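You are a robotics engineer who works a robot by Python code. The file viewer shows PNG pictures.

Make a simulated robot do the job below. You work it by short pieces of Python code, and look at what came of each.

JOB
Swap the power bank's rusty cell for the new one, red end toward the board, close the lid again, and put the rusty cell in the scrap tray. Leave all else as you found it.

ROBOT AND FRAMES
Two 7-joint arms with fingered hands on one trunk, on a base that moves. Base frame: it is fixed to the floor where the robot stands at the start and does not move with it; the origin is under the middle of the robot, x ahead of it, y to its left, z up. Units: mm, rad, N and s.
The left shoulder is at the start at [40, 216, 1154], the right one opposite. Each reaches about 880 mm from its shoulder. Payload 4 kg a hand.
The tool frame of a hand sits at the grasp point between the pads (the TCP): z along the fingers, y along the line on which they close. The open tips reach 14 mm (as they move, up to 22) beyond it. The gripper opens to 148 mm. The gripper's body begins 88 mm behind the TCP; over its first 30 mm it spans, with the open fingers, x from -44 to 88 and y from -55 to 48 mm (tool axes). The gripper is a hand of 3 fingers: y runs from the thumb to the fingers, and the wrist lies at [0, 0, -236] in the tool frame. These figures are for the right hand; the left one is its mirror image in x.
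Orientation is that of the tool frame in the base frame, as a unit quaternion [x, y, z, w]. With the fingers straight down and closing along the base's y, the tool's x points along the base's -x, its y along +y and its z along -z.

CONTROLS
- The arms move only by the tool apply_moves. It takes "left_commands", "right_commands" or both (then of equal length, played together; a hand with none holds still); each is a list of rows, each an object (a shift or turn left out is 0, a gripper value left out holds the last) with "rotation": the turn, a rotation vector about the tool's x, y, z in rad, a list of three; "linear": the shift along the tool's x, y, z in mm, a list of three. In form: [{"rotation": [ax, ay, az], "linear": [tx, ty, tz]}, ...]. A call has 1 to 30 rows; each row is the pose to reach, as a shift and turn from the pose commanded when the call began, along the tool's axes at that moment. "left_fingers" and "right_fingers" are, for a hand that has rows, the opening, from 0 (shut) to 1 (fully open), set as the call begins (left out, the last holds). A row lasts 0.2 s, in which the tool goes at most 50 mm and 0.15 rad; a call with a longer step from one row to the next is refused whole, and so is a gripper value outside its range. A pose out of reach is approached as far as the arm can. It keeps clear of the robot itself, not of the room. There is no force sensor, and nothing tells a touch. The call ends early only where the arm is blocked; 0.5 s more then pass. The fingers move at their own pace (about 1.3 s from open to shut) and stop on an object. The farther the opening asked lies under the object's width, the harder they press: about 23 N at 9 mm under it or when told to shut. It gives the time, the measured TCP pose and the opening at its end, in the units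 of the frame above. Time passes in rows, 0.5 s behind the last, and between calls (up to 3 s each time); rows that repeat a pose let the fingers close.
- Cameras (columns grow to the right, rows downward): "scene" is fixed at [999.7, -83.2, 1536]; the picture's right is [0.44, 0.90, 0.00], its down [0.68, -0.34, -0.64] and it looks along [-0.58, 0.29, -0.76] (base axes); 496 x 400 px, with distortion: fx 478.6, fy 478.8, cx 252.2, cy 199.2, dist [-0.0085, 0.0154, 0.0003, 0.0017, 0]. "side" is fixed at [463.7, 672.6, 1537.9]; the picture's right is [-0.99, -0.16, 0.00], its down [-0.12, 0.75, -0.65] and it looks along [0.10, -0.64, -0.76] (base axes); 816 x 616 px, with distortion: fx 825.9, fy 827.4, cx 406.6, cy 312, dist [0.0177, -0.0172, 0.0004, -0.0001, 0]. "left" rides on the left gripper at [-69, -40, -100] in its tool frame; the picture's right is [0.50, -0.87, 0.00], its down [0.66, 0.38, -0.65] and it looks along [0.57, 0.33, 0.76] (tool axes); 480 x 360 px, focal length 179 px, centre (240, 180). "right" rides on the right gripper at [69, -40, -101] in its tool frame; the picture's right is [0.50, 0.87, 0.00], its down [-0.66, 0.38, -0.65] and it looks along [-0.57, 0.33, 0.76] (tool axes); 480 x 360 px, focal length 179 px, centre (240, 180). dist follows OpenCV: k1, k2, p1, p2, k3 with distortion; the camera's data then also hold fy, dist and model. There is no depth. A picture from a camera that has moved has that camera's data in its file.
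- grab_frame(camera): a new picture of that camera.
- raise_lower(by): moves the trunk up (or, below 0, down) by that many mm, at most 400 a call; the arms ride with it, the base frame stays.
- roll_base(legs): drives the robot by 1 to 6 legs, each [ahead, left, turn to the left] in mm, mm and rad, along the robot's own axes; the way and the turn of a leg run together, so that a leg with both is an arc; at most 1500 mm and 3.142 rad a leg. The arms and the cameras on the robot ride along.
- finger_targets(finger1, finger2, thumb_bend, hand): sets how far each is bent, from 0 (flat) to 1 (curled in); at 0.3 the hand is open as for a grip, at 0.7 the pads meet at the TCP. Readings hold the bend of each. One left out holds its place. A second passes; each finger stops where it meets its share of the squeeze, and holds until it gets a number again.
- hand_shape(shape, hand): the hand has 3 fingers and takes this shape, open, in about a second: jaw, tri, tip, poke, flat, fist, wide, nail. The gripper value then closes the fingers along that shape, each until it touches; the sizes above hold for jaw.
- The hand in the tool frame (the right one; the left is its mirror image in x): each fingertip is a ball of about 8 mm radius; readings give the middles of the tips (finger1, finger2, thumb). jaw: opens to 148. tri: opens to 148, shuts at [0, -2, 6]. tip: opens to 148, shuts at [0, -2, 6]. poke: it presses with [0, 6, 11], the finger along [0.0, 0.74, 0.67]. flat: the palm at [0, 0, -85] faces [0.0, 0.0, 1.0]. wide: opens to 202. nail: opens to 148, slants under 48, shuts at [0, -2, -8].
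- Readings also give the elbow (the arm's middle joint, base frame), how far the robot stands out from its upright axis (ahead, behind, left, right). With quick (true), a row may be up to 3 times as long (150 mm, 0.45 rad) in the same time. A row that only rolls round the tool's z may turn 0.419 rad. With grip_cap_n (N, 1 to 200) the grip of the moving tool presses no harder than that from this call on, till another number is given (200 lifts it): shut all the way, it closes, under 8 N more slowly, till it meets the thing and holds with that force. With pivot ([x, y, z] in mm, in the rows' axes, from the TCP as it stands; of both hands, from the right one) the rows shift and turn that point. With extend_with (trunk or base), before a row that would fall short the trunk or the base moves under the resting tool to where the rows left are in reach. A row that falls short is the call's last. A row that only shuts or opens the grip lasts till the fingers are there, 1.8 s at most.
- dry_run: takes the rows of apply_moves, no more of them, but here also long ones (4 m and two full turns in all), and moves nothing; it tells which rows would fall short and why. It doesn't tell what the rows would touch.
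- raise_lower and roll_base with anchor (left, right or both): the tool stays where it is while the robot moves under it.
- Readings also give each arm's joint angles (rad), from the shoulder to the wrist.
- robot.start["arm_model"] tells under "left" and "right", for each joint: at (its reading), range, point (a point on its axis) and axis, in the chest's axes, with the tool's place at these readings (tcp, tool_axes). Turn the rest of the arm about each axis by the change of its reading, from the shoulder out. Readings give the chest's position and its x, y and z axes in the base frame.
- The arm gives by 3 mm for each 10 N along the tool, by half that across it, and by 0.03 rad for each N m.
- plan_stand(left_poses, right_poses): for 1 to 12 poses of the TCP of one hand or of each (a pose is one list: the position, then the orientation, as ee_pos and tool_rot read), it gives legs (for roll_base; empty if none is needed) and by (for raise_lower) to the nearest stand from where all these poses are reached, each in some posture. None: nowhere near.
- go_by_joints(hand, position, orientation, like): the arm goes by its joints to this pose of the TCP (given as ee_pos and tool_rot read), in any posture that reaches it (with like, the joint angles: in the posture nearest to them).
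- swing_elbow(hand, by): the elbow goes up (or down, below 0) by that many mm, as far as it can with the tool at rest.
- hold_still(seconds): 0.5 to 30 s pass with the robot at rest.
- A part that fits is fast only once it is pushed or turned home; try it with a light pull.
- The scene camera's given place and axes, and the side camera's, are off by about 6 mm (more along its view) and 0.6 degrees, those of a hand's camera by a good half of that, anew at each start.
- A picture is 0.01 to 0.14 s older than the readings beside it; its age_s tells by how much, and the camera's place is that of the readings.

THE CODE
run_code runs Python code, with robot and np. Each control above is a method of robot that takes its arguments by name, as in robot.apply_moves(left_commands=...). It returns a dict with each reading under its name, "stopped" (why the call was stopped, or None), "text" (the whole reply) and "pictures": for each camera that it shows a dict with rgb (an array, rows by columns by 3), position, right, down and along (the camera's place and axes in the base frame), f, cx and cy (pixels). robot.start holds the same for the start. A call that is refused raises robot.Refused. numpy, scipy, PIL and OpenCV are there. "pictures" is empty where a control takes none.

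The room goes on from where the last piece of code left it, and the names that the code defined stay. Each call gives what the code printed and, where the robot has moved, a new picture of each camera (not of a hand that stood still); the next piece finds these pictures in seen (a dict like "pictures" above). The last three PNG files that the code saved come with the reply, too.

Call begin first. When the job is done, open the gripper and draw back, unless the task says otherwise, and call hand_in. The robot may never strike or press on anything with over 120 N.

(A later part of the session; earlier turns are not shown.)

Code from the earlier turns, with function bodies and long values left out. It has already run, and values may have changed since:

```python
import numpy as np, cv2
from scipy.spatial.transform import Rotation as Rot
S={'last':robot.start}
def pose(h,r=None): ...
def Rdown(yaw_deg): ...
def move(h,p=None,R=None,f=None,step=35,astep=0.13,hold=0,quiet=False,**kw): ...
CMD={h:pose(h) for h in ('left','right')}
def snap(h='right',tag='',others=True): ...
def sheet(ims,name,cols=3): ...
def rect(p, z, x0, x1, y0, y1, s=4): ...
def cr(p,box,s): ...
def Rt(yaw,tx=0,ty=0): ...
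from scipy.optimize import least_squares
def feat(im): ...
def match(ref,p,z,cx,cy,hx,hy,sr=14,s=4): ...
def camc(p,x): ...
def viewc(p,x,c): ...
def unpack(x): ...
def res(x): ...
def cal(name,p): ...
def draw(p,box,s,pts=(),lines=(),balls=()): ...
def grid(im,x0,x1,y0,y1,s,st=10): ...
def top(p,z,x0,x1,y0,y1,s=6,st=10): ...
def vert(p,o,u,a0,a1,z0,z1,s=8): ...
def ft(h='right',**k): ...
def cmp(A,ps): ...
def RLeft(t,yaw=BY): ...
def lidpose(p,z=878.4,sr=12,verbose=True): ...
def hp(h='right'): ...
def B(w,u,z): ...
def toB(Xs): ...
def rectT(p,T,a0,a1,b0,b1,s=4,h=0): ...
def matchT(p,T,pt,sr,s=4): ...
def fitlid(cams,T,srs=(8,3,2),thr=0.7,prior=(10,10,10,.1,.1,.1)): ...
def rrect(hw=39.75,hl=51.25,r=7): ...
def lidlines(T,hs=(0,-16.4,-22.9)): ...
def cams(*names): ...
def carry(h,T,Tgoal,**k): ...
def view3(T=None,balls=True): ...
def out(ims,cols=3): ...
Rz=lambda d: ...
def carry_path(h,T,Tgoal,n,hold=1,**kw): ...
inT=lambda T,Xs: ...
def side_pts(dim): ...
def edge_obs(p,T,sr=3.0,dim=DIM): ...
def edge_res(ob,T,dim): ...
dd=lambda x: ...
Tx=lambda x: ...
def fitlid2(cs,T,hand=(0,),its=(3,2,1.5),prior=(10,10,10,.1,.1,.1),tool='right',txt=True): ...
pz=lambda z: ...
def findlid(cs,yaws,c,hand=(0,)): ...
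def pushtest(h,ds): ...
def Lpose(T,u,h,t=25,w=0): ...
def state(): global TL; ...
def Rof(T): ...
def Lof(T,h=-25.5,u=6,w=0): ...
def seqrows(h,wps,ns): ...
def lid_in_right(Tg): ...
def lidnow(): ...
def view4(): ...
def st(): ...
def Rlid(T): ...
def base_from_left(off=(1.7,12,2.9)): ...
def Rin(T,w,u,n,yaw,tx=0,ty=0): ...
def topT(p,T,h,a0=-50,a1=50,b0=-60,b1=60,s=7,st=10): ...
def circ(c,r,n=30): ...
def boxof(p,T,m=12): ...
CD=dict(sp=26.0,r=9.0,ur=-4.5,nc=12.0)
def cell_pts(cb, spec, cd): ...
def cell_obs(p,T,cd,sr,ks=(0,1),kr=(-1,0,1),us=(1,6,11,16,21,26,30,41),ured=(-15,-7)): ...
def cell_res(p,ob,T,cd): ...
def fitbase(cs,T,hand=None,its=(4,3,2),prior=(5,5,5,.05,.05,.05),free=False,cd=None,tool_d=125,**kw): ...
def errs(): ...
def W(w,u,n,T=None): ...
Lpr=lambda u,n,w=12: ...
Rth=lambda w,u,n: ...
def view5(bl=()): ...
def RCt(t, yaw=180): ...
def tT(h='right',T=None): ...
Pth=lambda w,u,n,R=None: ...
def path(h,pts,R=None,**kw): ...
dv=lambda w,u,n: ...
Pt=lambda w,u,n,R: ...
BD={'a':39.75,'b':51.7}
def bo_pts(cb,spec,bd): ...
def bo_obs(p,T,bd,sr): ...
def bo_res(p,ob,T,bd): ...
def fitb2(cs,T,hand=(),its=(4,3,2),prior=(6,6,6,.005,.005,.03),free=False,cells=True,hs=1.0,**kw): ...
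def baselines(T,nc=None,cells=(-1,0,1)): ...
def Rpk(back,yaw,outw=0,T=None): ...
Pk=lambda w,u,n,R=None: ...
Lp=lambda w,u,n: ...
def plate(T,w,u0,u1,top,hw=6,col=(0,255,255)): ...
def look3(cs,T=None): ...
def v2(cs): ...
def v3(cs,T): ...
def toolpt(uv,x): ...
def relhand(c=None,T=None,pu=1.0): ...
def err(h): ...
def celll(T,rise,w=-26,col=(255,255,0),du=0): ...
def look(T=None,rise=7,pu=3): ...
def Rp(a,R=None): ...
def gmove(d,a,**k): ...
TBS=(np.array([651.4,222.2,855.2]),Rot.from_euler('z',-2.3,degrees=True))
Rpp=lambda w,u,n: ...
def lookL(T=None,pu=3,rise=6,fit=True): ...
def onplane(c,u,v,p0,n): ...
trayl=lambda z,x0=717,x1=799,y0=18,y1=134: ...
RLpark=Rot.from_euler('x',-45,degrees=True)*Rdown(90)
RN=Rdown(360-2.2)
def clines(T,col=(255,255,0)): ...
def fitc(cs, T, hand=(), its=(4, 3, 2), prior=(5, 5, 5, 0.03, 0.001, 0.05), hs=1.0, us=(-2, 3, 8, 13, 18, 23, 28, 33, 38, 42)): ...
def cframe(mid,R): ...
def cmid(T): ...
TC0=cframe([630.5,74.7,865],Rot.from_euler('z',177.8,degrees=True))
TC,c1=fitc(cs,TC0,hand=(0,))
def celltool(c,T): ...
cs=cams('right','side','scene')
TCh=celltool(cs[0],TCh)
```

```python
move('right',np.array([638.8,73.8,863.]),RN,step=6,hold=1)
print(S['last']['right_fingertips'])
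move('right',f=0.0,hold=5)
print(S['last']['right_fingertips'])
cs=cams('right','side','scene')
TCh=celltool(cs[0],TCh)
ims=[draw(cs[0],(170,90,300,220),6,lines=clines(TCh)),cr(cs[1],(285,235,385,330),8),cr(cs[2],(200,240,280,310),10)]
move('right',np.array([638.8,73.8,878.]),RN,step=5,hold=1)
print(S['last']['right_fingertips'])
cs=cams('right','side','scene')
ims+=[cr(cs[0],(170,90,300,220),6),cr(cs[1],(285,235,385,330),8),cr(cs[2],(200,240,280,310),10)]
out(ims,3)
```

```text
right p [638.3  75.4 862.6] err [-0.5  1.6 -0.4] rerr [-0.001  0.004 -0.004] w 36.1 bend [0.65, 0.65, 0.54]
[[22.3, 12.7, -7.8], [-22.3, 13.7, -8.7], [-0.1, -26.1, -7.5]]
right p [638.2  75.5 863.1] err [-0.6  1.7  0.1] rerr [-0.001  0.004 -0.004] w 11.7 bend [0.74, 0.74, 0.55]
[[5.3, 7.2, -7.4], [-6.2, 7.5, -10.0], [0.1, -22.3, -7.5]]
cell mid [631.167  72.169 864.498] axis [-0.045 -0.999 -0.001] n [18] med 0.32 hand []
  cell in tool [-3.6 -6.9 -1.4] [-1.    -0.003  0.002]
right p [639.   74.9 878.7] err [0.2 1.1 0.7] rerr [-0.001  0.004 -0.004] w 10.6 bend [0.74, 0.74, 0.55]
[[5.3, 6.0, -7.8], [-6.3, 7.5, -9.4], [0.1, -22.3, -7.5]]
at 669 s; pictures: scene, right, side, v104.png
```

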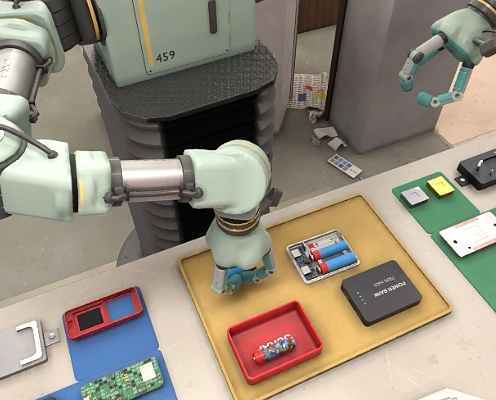

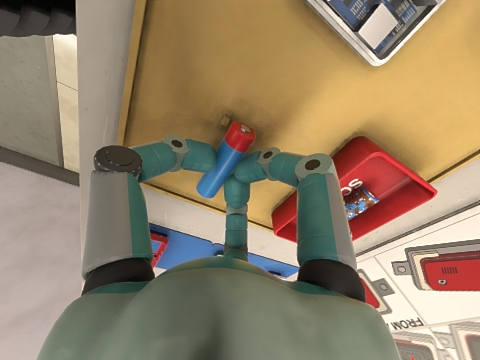

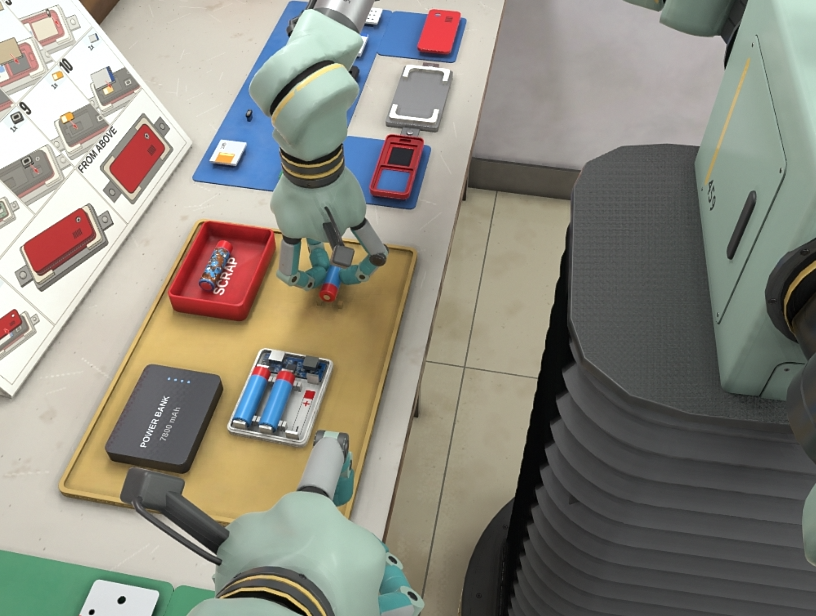

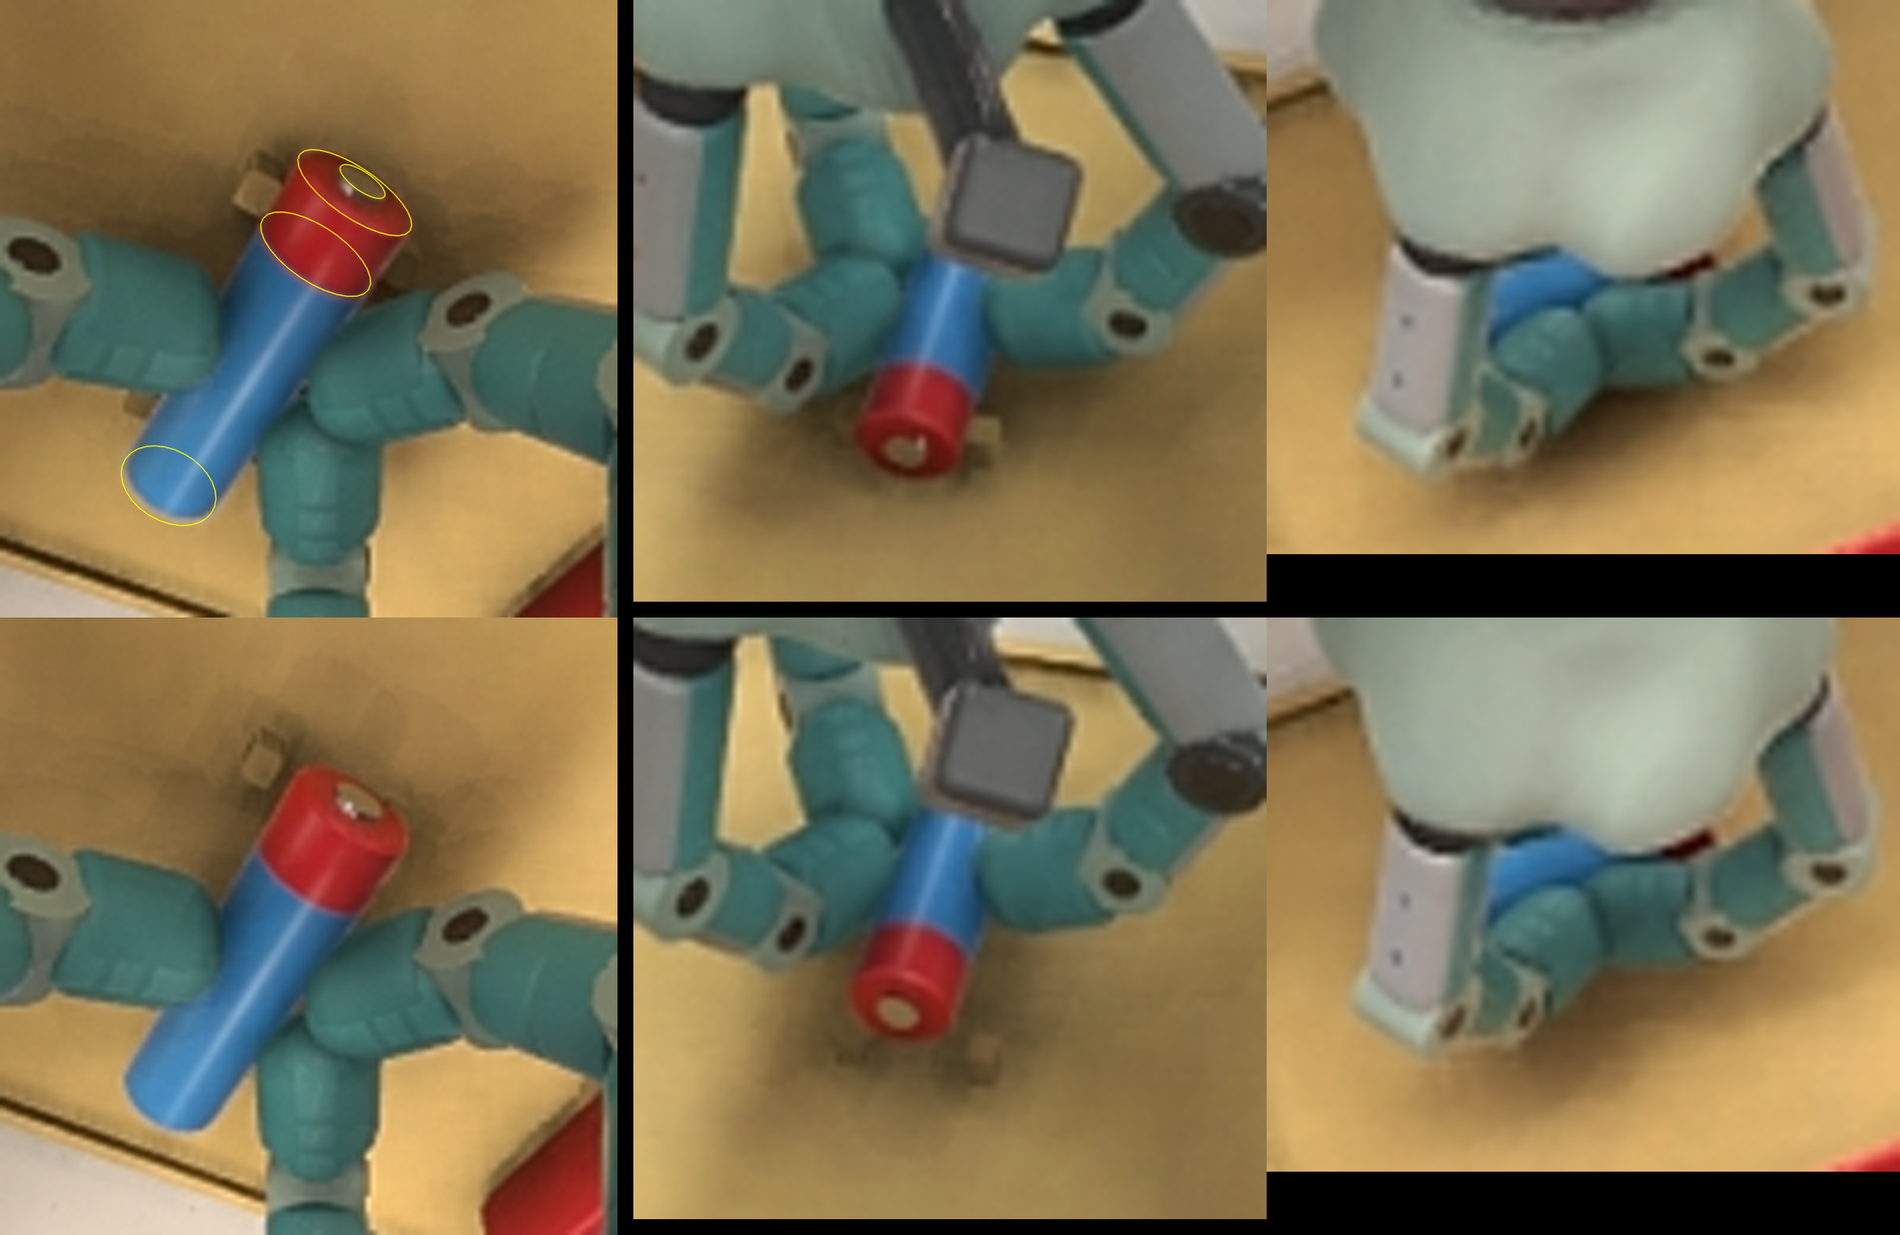

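```python
CT=np.array([-2.5,-7,-1.2])
move('right',np.array([638.8,80,915.]),RN,step=12,quiet=True)
move('right',np.array([630,125,920.]),Rdown(270),astep=0.1,quiet=True)
R9=RCt(-8.5)
Pc=lambda w,u,n,R,T=None:W(w,u,n,T or TBS)-R.apply(CT)
move('right',Pc(-26,13.5,55,R9),R9,astep=0.1,step=15,hold=1)
print(S['last']['right_fingertips'],S['last']['right_joint angles'])
cs=cams('right','side','scene')
p,R=pose('right')
RC_in=Rot.from_matrix(np.array([[0,-1,0],[-1,0,0],[0,0,-1.]]).T)   # cell frame axes in the tool
TCg=cframe(p+R.apply(CT),R*RC_in)
TC,c1=fitc(cs,TCg,hand=(0,),hs=0.7)
print('cell in tool',R.inv().apply(cmid(TC)-p).round(1),R.inv().apply(TC[1].apply([0,1,0])).round(3))
T1,c2=fitb2(cs,TBS,hand=(0,),cells=False)
out([draw(c1[0],(170,70,310,220),6,lines=clines(TC)),draw(c1[1],(225,325,355,455),7,lines=clines(TC)+baselines(T1,cells=(0,1))),draw(c1[2],(275,205,365,290),10,lines=clines(TC)+baselines(T1,cells=(0,1)))],3)
```

```text
right p [619.7 234.6 907.3] err [ 0.578  0.095 -0.679] rerr [-0.004 -0.     0.003] w 10.6 bend [0.75, 0.74, 0.55]
[[5.3, 6.0, -7.8], [-6.8, 5.5, -8.6], [0.1, -22.3, -7.5]] [1.475, 0.016, -1.494, 1.703, -2.506, 2.072, 1.004]
cell mid [628.54  235.486 911.956] axis [ 0.045  0.999 -0.021] n [19, 5, 16] med 0.36 hand [[1.1, -1.1, 2.7]]
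cell in tool [-1.2 -9.4 -3.3] [-1.    -0.006  0.018]
base [653.59  223.574 856.887] rpy [-0.077 -2.678 -3.948] n [0, 0, 0] [35, 13, 42] med 0.31  hand [[0.9, 0.1, 3.3]]
at 678 s; pictures: scene, right, side, v105.png
```

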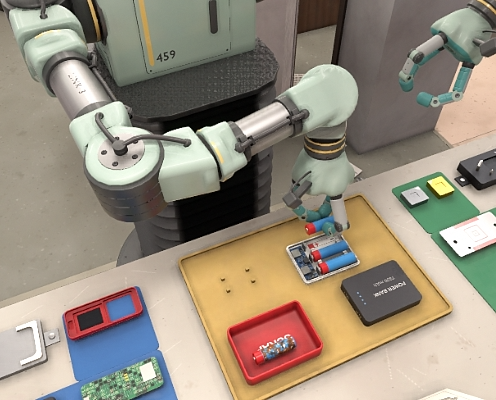

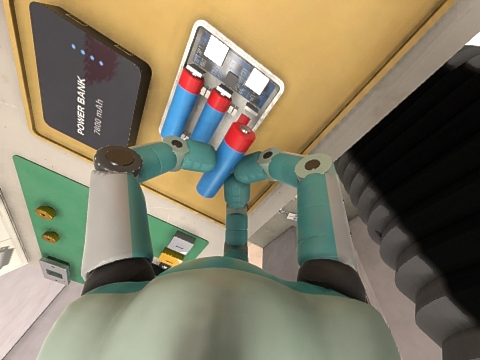

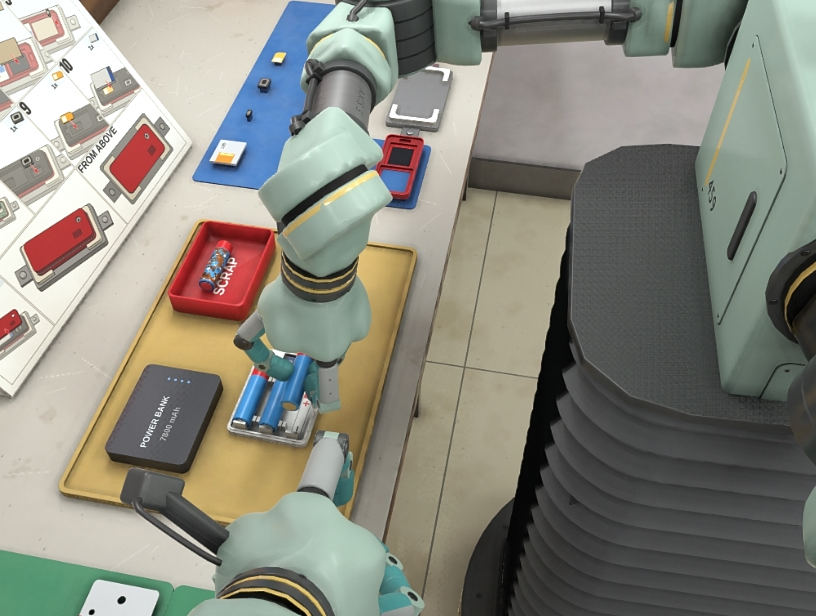

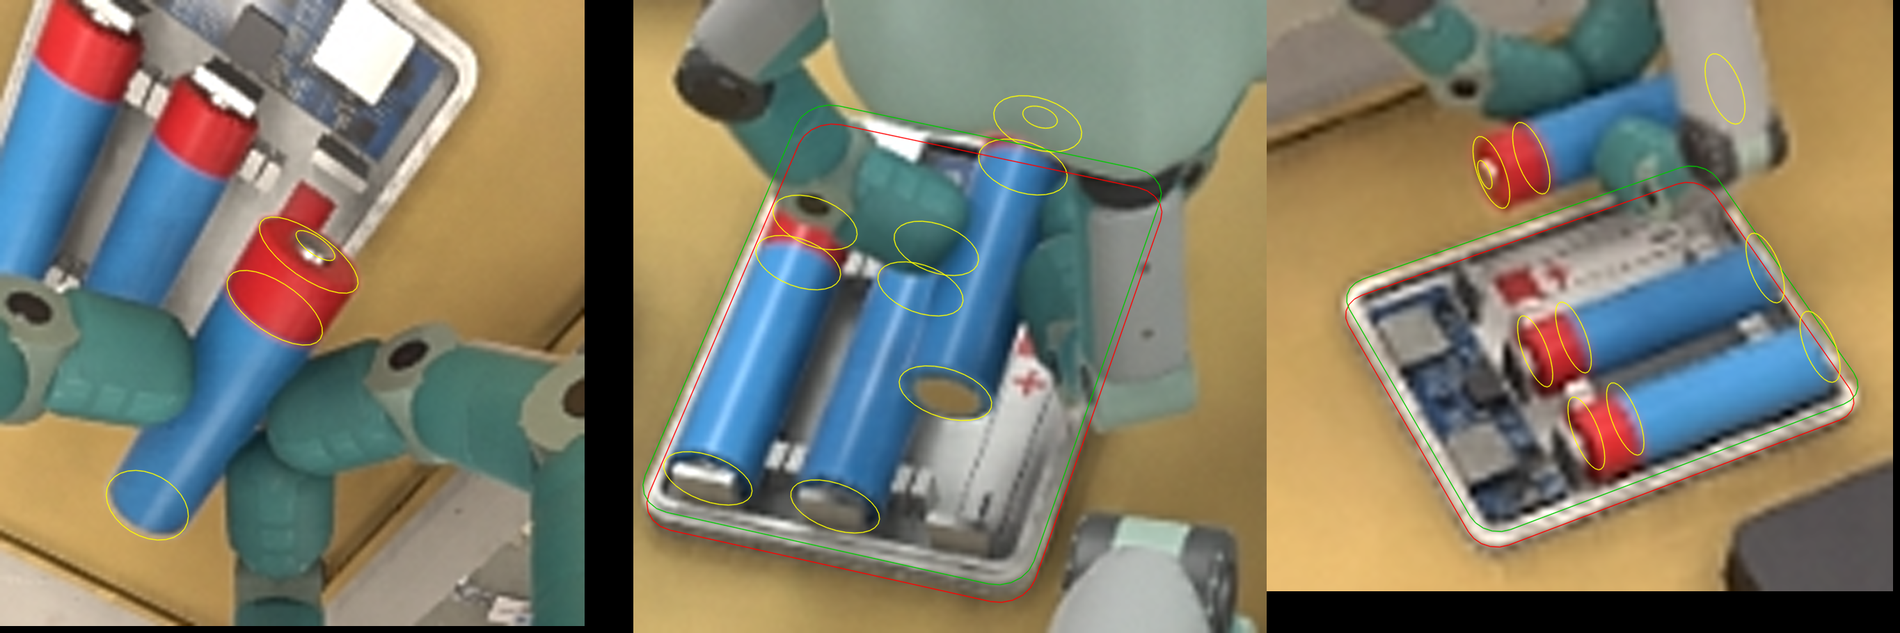

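```python
def fitb3(cs,T,hand=(),its=(3,2),fixz=None,hs=1.0,us=(1,6,11,16,21,26,30,41),outl=True):
    Ti=T; x=np.zeros(4+6*len(hand))
    def mk(x):
        c=list(cs)
        for j,k in enumerate(hand): c[k]=viewc(cs[k],x[4+6*j:10+6*j],cs[k]['position']+125*cs[k]['along'])
        p=Ti[0]+x[:3]
        if fixz is not None: p=np.array([p[0],p[1],fixz])
        return (p,Rot.from_euler('z',Ti[1].as_euler('xyz')[2]+x[3])),c
    for sr in its:
        T,c=mk(x); ob=[cell_obs(p,T,CD,sr,ks=(0,1),kr=(0,1),us=us,ured=(-15,-11)) for p in c]; o2=[bo_obs(p,T,BD,sr) if outl else [] for p in c]
        def rs(x):
            T,c=mk(x)
            return np.concatenate([cell_res(p,o,T,CD)/.4 for p,o in zip(c,ob) if o]+[bo_res(p,o,T,BD)/.5 for p,o in zip(c,o2) if o]+[x[:4]/np.array([6,6,3,.05]),x[4:]/np.tile([hs,hs,hs,.003,.003,.003],len(hand))])
        s_=least_squares(rs,x,loss='cauchy',f_scale=1.5,x_scale='jac'); x=s_.x
    T,c=mk(x)
    print('base',T[0].round(2),'yaw',T[1].as_euler('xyz',degrees=True)[2].round(2),'n',[len(o) for o in ob],[len(o) for o in o2],'med',np.median(np.abs(s_.fun)).round(2),'hand',x[4:].reshape(-1,6)[:,:3].round(1).tolist())
    return T,c
T1,c2=fitb3(cs,(np.array([653,223,855.5]),Rot.from_euler('z',-3.3,degrees=True)),hand=(0,),its=(4,3,2))
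T2,_=fitb3(cs[:1],T1,fixz=855.2)
T3,_=fitb3(cs[1:],T1)
out([draw(c2[0],(150,10,310,220),5,lines=baselines(T1,cells=(0,1))),draw(c2[1],(215,325,355,455),7,lines=baselines(T1,cells=(0,1))),draw(c2[2],(275,205,365,290),10,lines=baselines(T1,cells=(0,1)))],3)
```

```text
base [653.68 222.79 855.02] yaw -3.93 n [46, 35, 50] [35, 12, 42] med 0.54 hand [[0.6, -0.4, 2.3]]
base [652.54 223.18 855.2 ] yaw -3.73 n [46] [34] med 0.64 hand []
base [653.67 222.8  855.03] yaw -3.96 n [35, 50] [14, 42] med 0.58 hand []
at 678 s; pictures: v106.png
```

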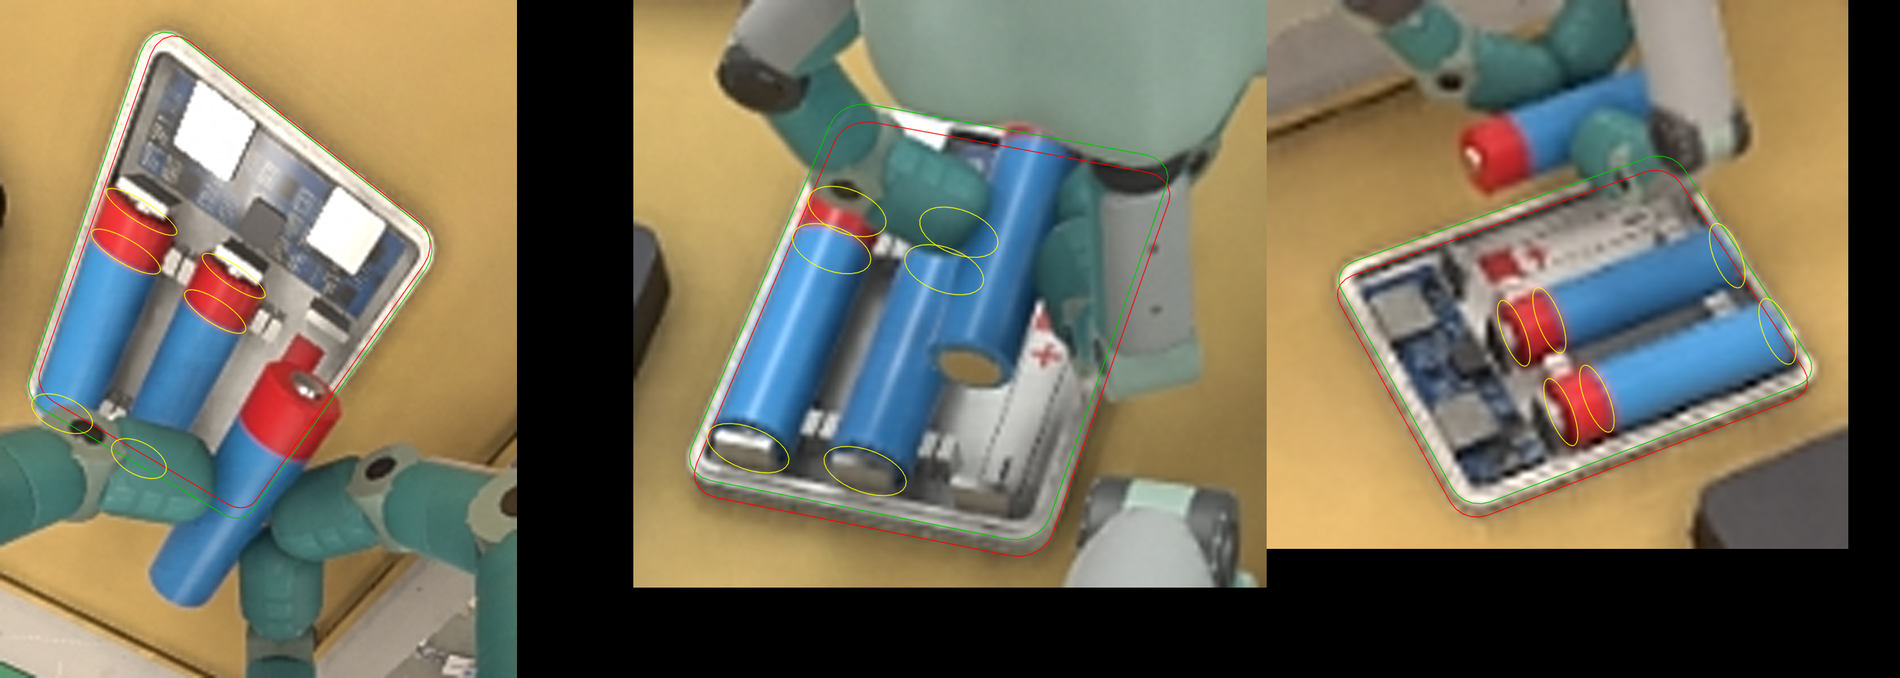

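```python
TBS=(np.array([653.7,222.8,855.1]),Rot.from_euler('z',-3.9,degrees=True))
R9=RCt(-8.5,179.8)
OFF=np.array([2.5,-1.2,1.8])
move('right',Pc(-26,13.5,29.5,R9)-OFF,R9,step=8,hold=1)
def meas(TCg=None,base=True):
    global TB1,TC
    cs=cams('right','side','scene')
    p,R=pose('right')
    TB1,c2=fitb3(cs,TB1,hand=(0,)) if base else (TB1,cs)
    TCg=TCg or cframe(p+OFF+R.apply(CT),R*RC_in)
    TC,_=fitc(c2,TCg,prior=(3,3,3,.02,.001,.02))
    print('  cell in base',inT(TB1,cmid(TC)),TB1[1].inv().apply(TC[1].apply([0,1,0])).round(3),'w',S['last']['right_grip_width'],'err',err('right'))
    L=clines(TC); L2=baselines(TB1,cells=(0,1))[2:]
    return c2,[draw(c2[0],(160,60,300,220),6,lines=L+[(a,(0,255,0)) for a,_ in L2]),draw(c2[1],(235,345,345,455),8,lines=L+[(a,(0,255,0)) for a,_ in L2]),draw(c2[2],(280,210,365,285),11,lines=L+[(a,(0,255,0)) for a,_ in L2])]
TB1=TBS
c2,im=meas(); out(im,3)
```

```text
right p [620.4 235.9 880.8] err [ 1.129 -1.327  0.223] rerr [-0.002  0.003  0.002] w 10.6 bend [0.75, 0.74, 0.55]
base [653.68 222.86 855.02] yaw -3.86 n [37, 24, 46] [34, 10, 35] med 0.5 hand [[-0.3, -0.5, 1.3]]
cell mid [628.723 237.649 885.804] axis [ 0.076  0.997 -0.009] n [19, 6, 16] med 0.59 hand []
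  cell in base [-25.9  13.1  30.8] [ 0.009  1.    -0.009] w 10.6 err [ 1.2 -1.2  0.2]
at 679 s; pictures: scene, right, side, v107.png
```

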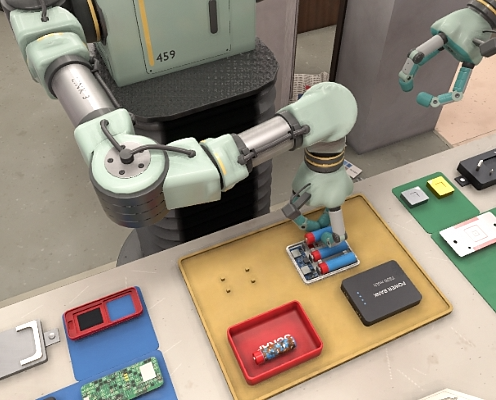

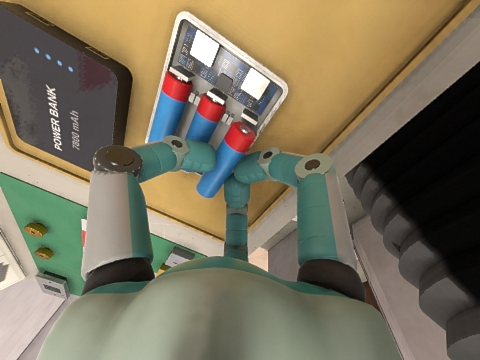

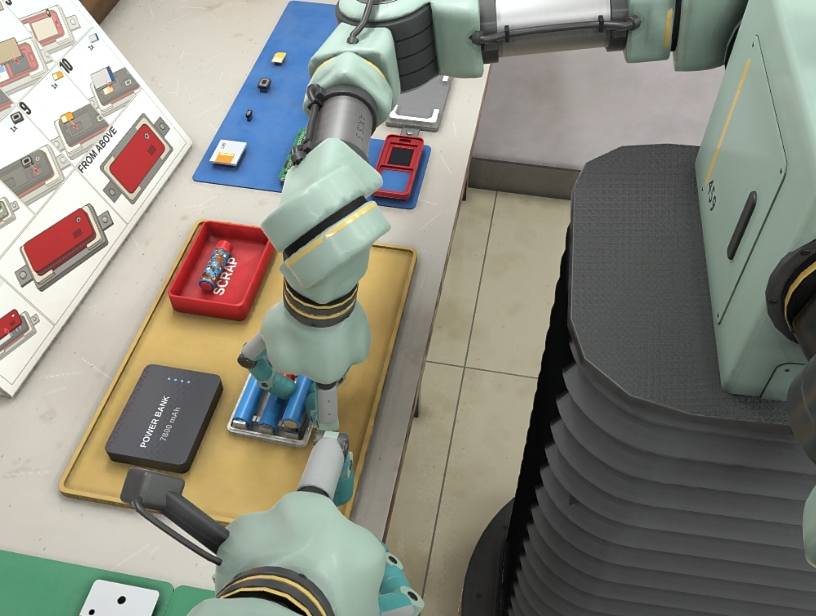

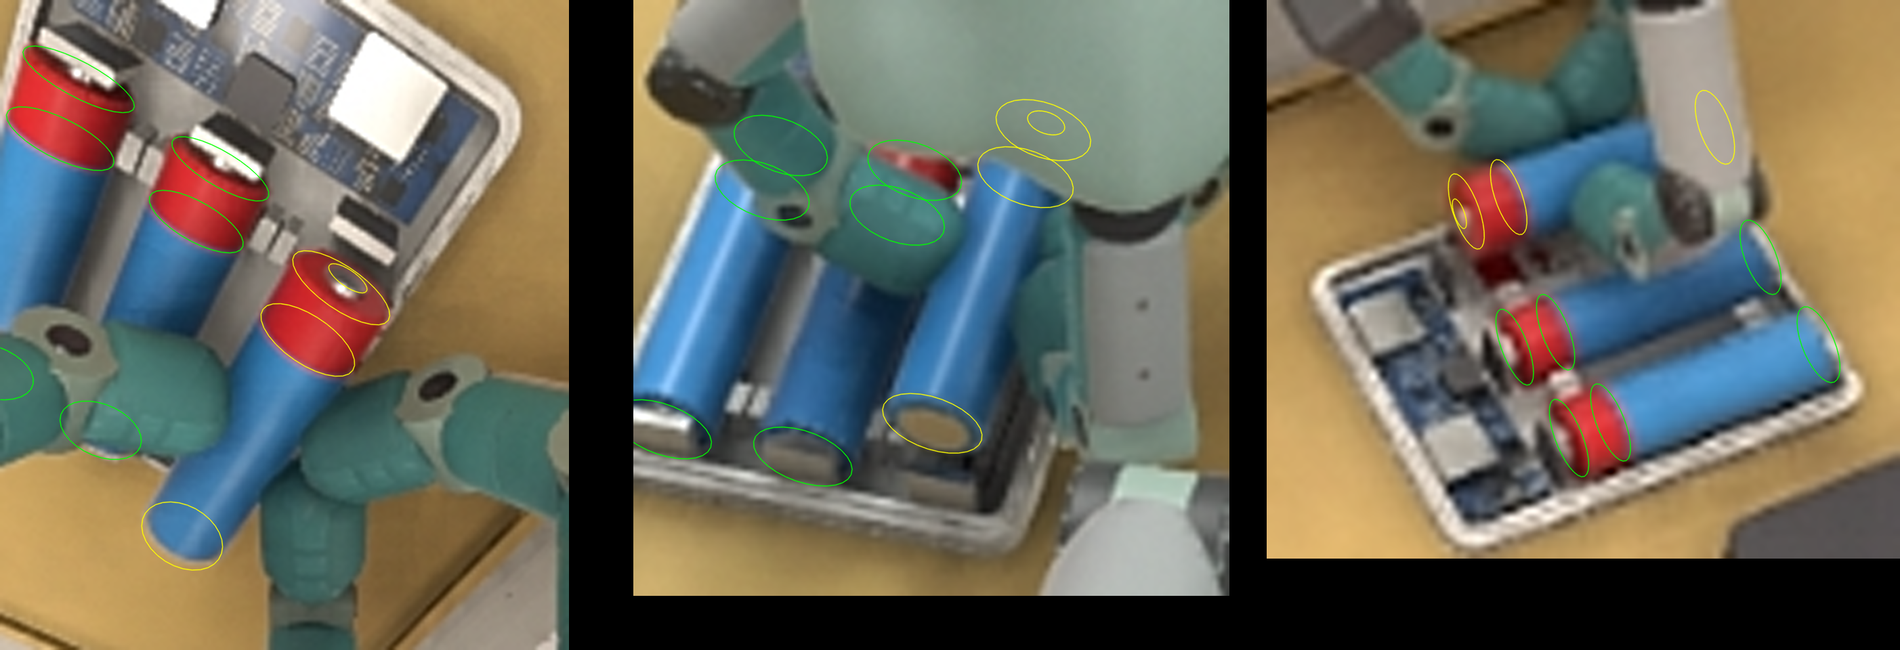

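```python
CTe=CT+R9.inv().apply(OFF+dv(0.1,-0.4,1.3))
def cpose(w,u,n,a):
    R=Rp(a,R9); return W(w,u,n,TBS)-R.apply(CTe),R
def cmove(*ws):
    p0,R0=CMD['right']; rows=[]
    for w_ in ws:
        p,R=cpose(*w_); rows.append({'linear':R0.inv().apply(p-p0).tolist(),'rotation':(R0.inv()*R).as_rotvec().tolist()})
    r=robot.apply_moves(right_commands=rows); S['last']=r; CMD['right']=(p,R)
    if r['stopped']: print(r['text'])
def meas2():
    p,R=CMD['right']; return meas(cframe(p+R.apply(CTe),R*RC_in))
cmove((-26,12,30,-2),(-26,11.8,28.5,-4),(-26,11.8,26.5,-4),(-26,11.8,24.8,-4),(-26,11.8,24.8,-4))
c2,ims=meas2()
cmove((-26,13,24.8,-4),(-26,14.2,24.6,-4),(-26,14.2,24.6,-4))
c2,im=meas2(); out(ims+im,3)
```

```text
base [653.65 222.77 855.09] yaw -3.85 n [35, 27, 44] [34, 10, 33] med 0.54 hand [[-0.8, -0.5, 1.9]]
cell mid [628.633 236.28  880.56 ] axis [ 0.081  0.995 -0.066] n [18, 9, 16] med 0.73 hand []
  cell in base [-25.9  11.8  25.5] [ 0.014  0.998 -0.066] w 10.6 err [0.2 0.  0.1]
base [653.62 222.87 855.14] yaw -3.93 n [36, 26, 44] [35, 10, 36] med 0.5 hand [[1.3, -0.1, 0.7]]
cell mid [628.335 238.201 879.763] axis [ 0.085  0.993 -0.077] n [18, 9, 16] med 0.66 hand []
  cell in base [-26.3  13.6  24.6] [ 0.017  0.997 -0.077] w 10.5 err [ 1.6 -1.  -1. ]
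at 681 s; pictures: scene, right, side, v108.png
```

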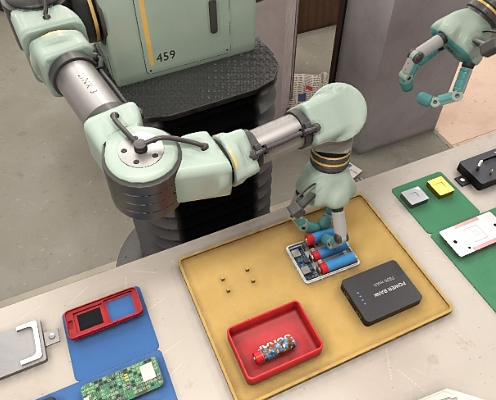

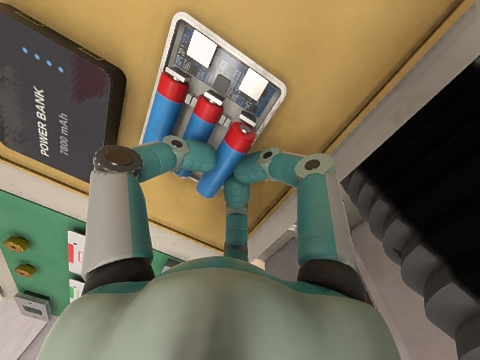

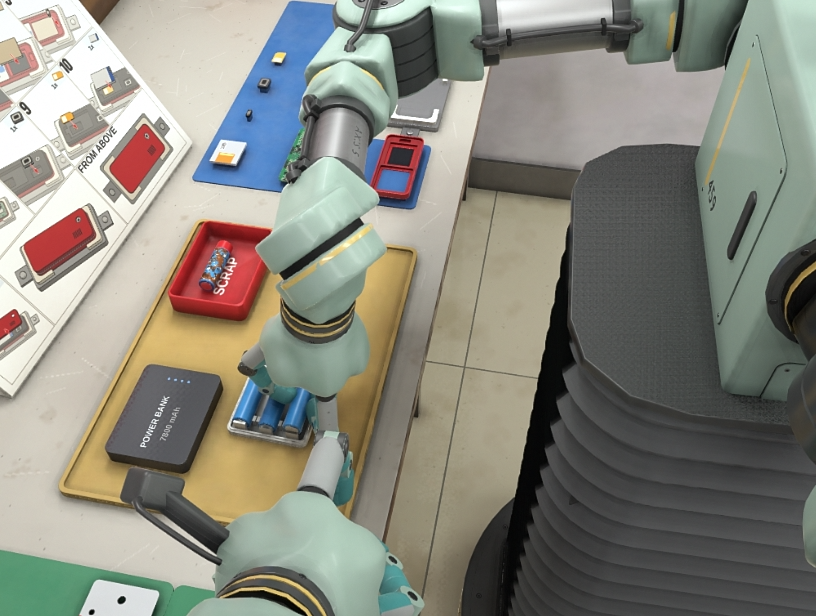

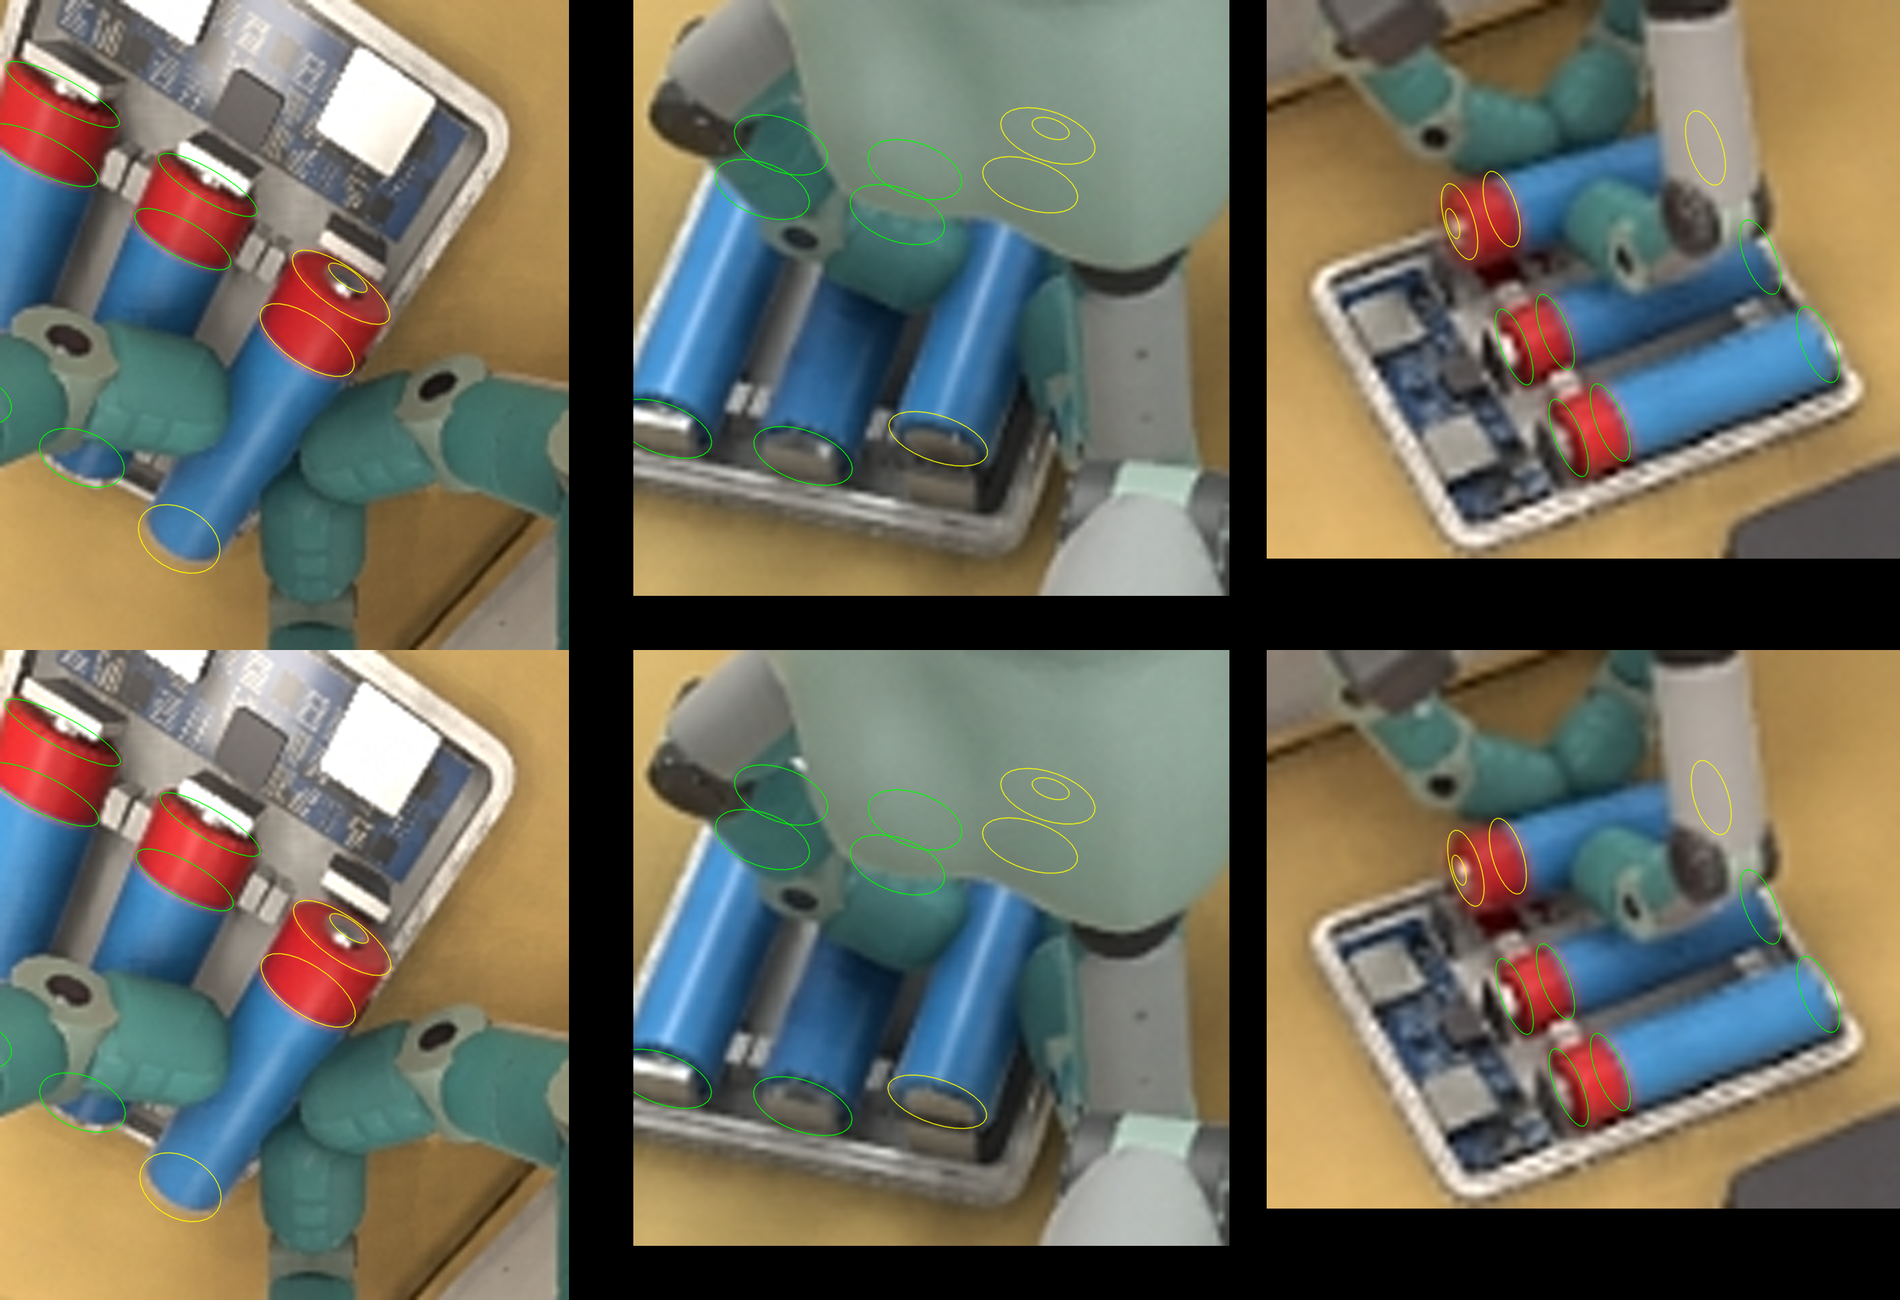

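```python
cmove((-26,14.8,24.3,-4),(-26,14.7,23.6,-3),(-26,14.5,22.8,-1.5),(-26,14.3,22,0),(-26,14.2,21,0.3),(-26,14.2,21,0.3))
c2,ims=meas2()
out(ims,3)
```

```text
base [653.24 224.2  855.27] yaw -4.55 n [35, 26, 43] [35, 5, 38] med 0.54 hand [[0.0, -0.1, 1.7]]
cell mid [629.007 238.825 877.33 ] axis [0.084 0.996 0.012] n [19, 10, 13] med 0.67 hand []
  cell in base [-25.3  12.7  22.1] [0.004 1.    0.012] w 10.7 err [0.5 1.2 0.1]
at 683 s; pictures: scene, right, side, v109.png
```

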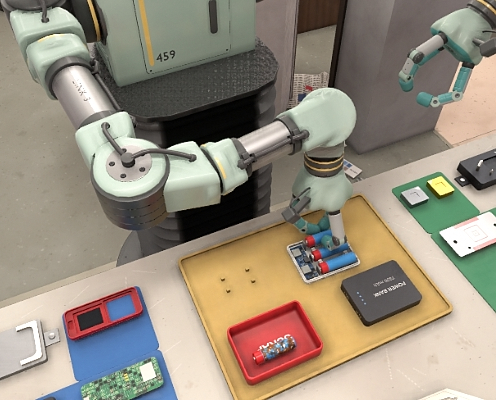

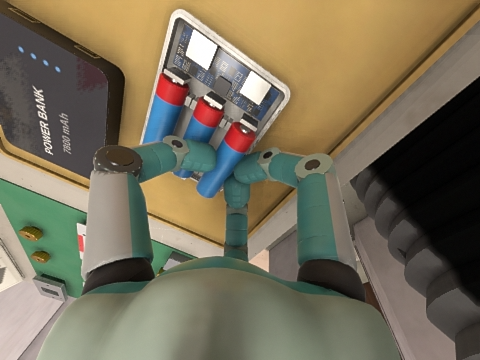

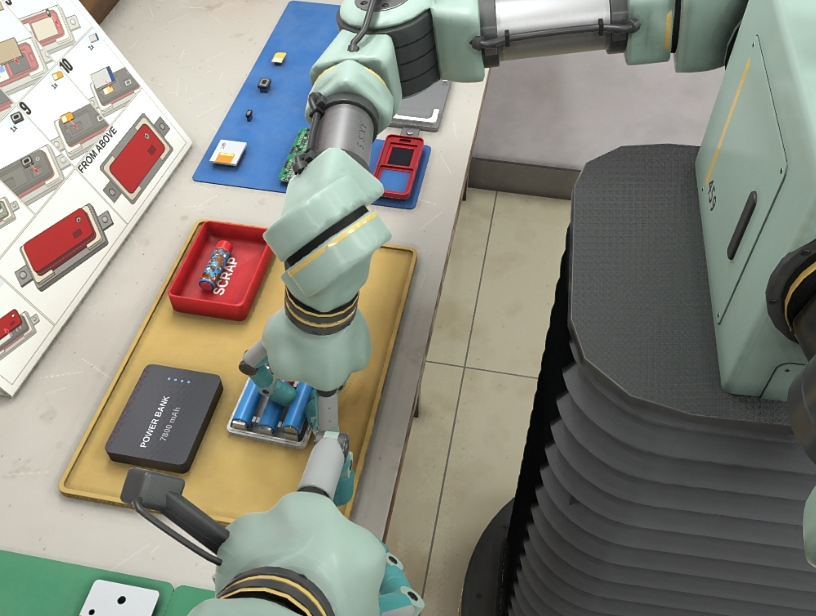

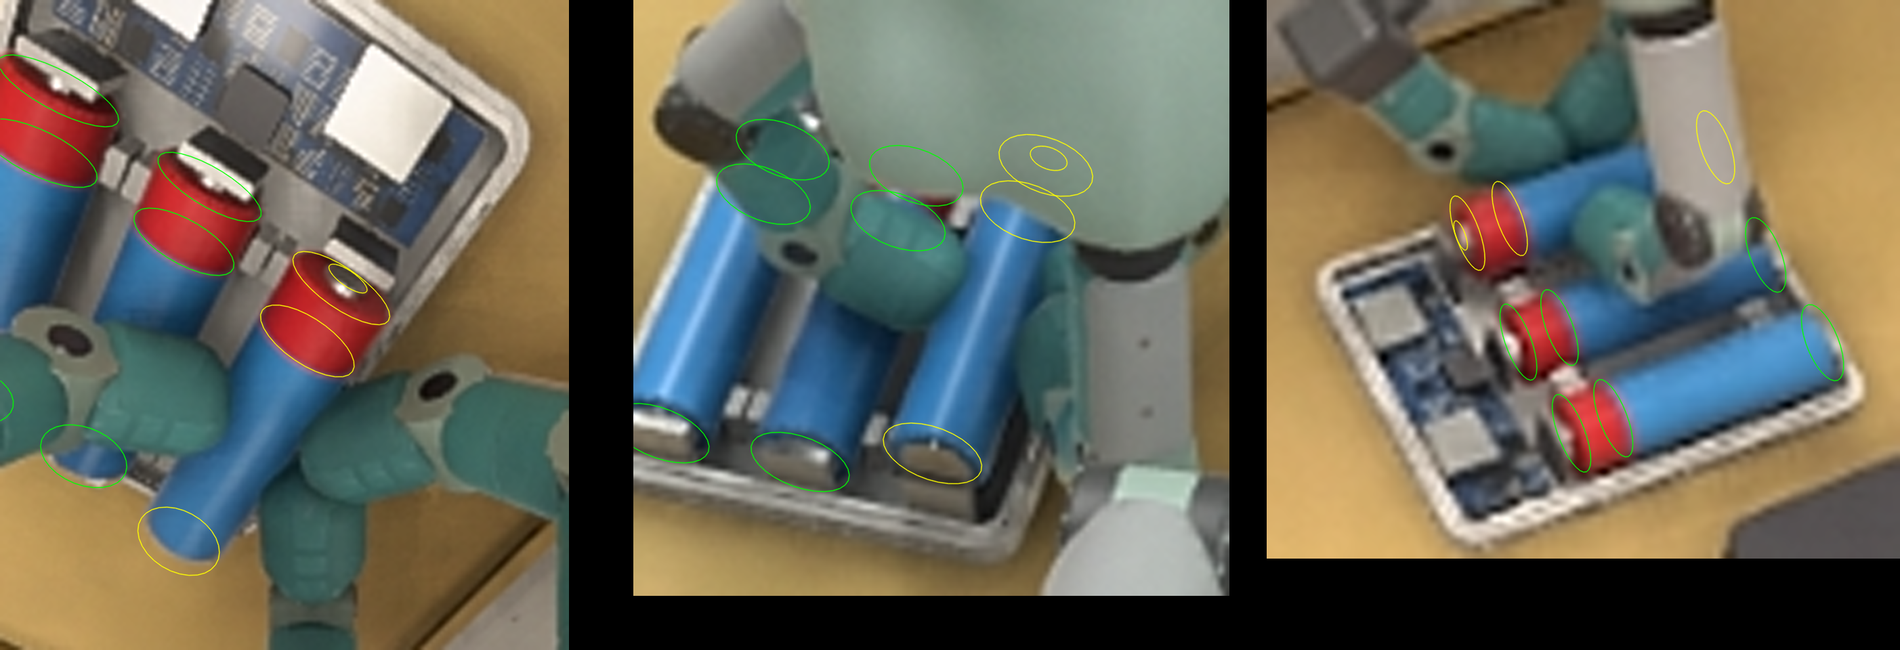

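```python
cmove((-26.4,14.5,19.5,0),(-26.5,14.6,18,0),(-26.5,14.6,16.5,0),(-26.5,14.6,15.3,0),(-26.5,14.6,15.3,0))
c2,ims=meas2(); print(S['last']['right_fingertips'])
out(ims,3)
```

```text
base [653.19 224.59 855.12] yaw -4.78 n [34, 22, 43] [36, 6, 39] med 0.64 hand [[0.5, 0.4, 1.0]]
cell mid [627.684 239.95  871.284] axis [0.078 0.997 0.002] n [19, 10, 16] med 0.63 hand []
  cell in base [-26.7  13.2  16.2] [-0.005  1.     0.002] w 10.8 err [-0.1 -0.6  0.9]
[[5.3, 6.0, -7.8], [-6.9, 7.3, -8.6], [0.1, -22.3, -7.5]]
at 684 s; pictures: scene, right, side, v110.png
```

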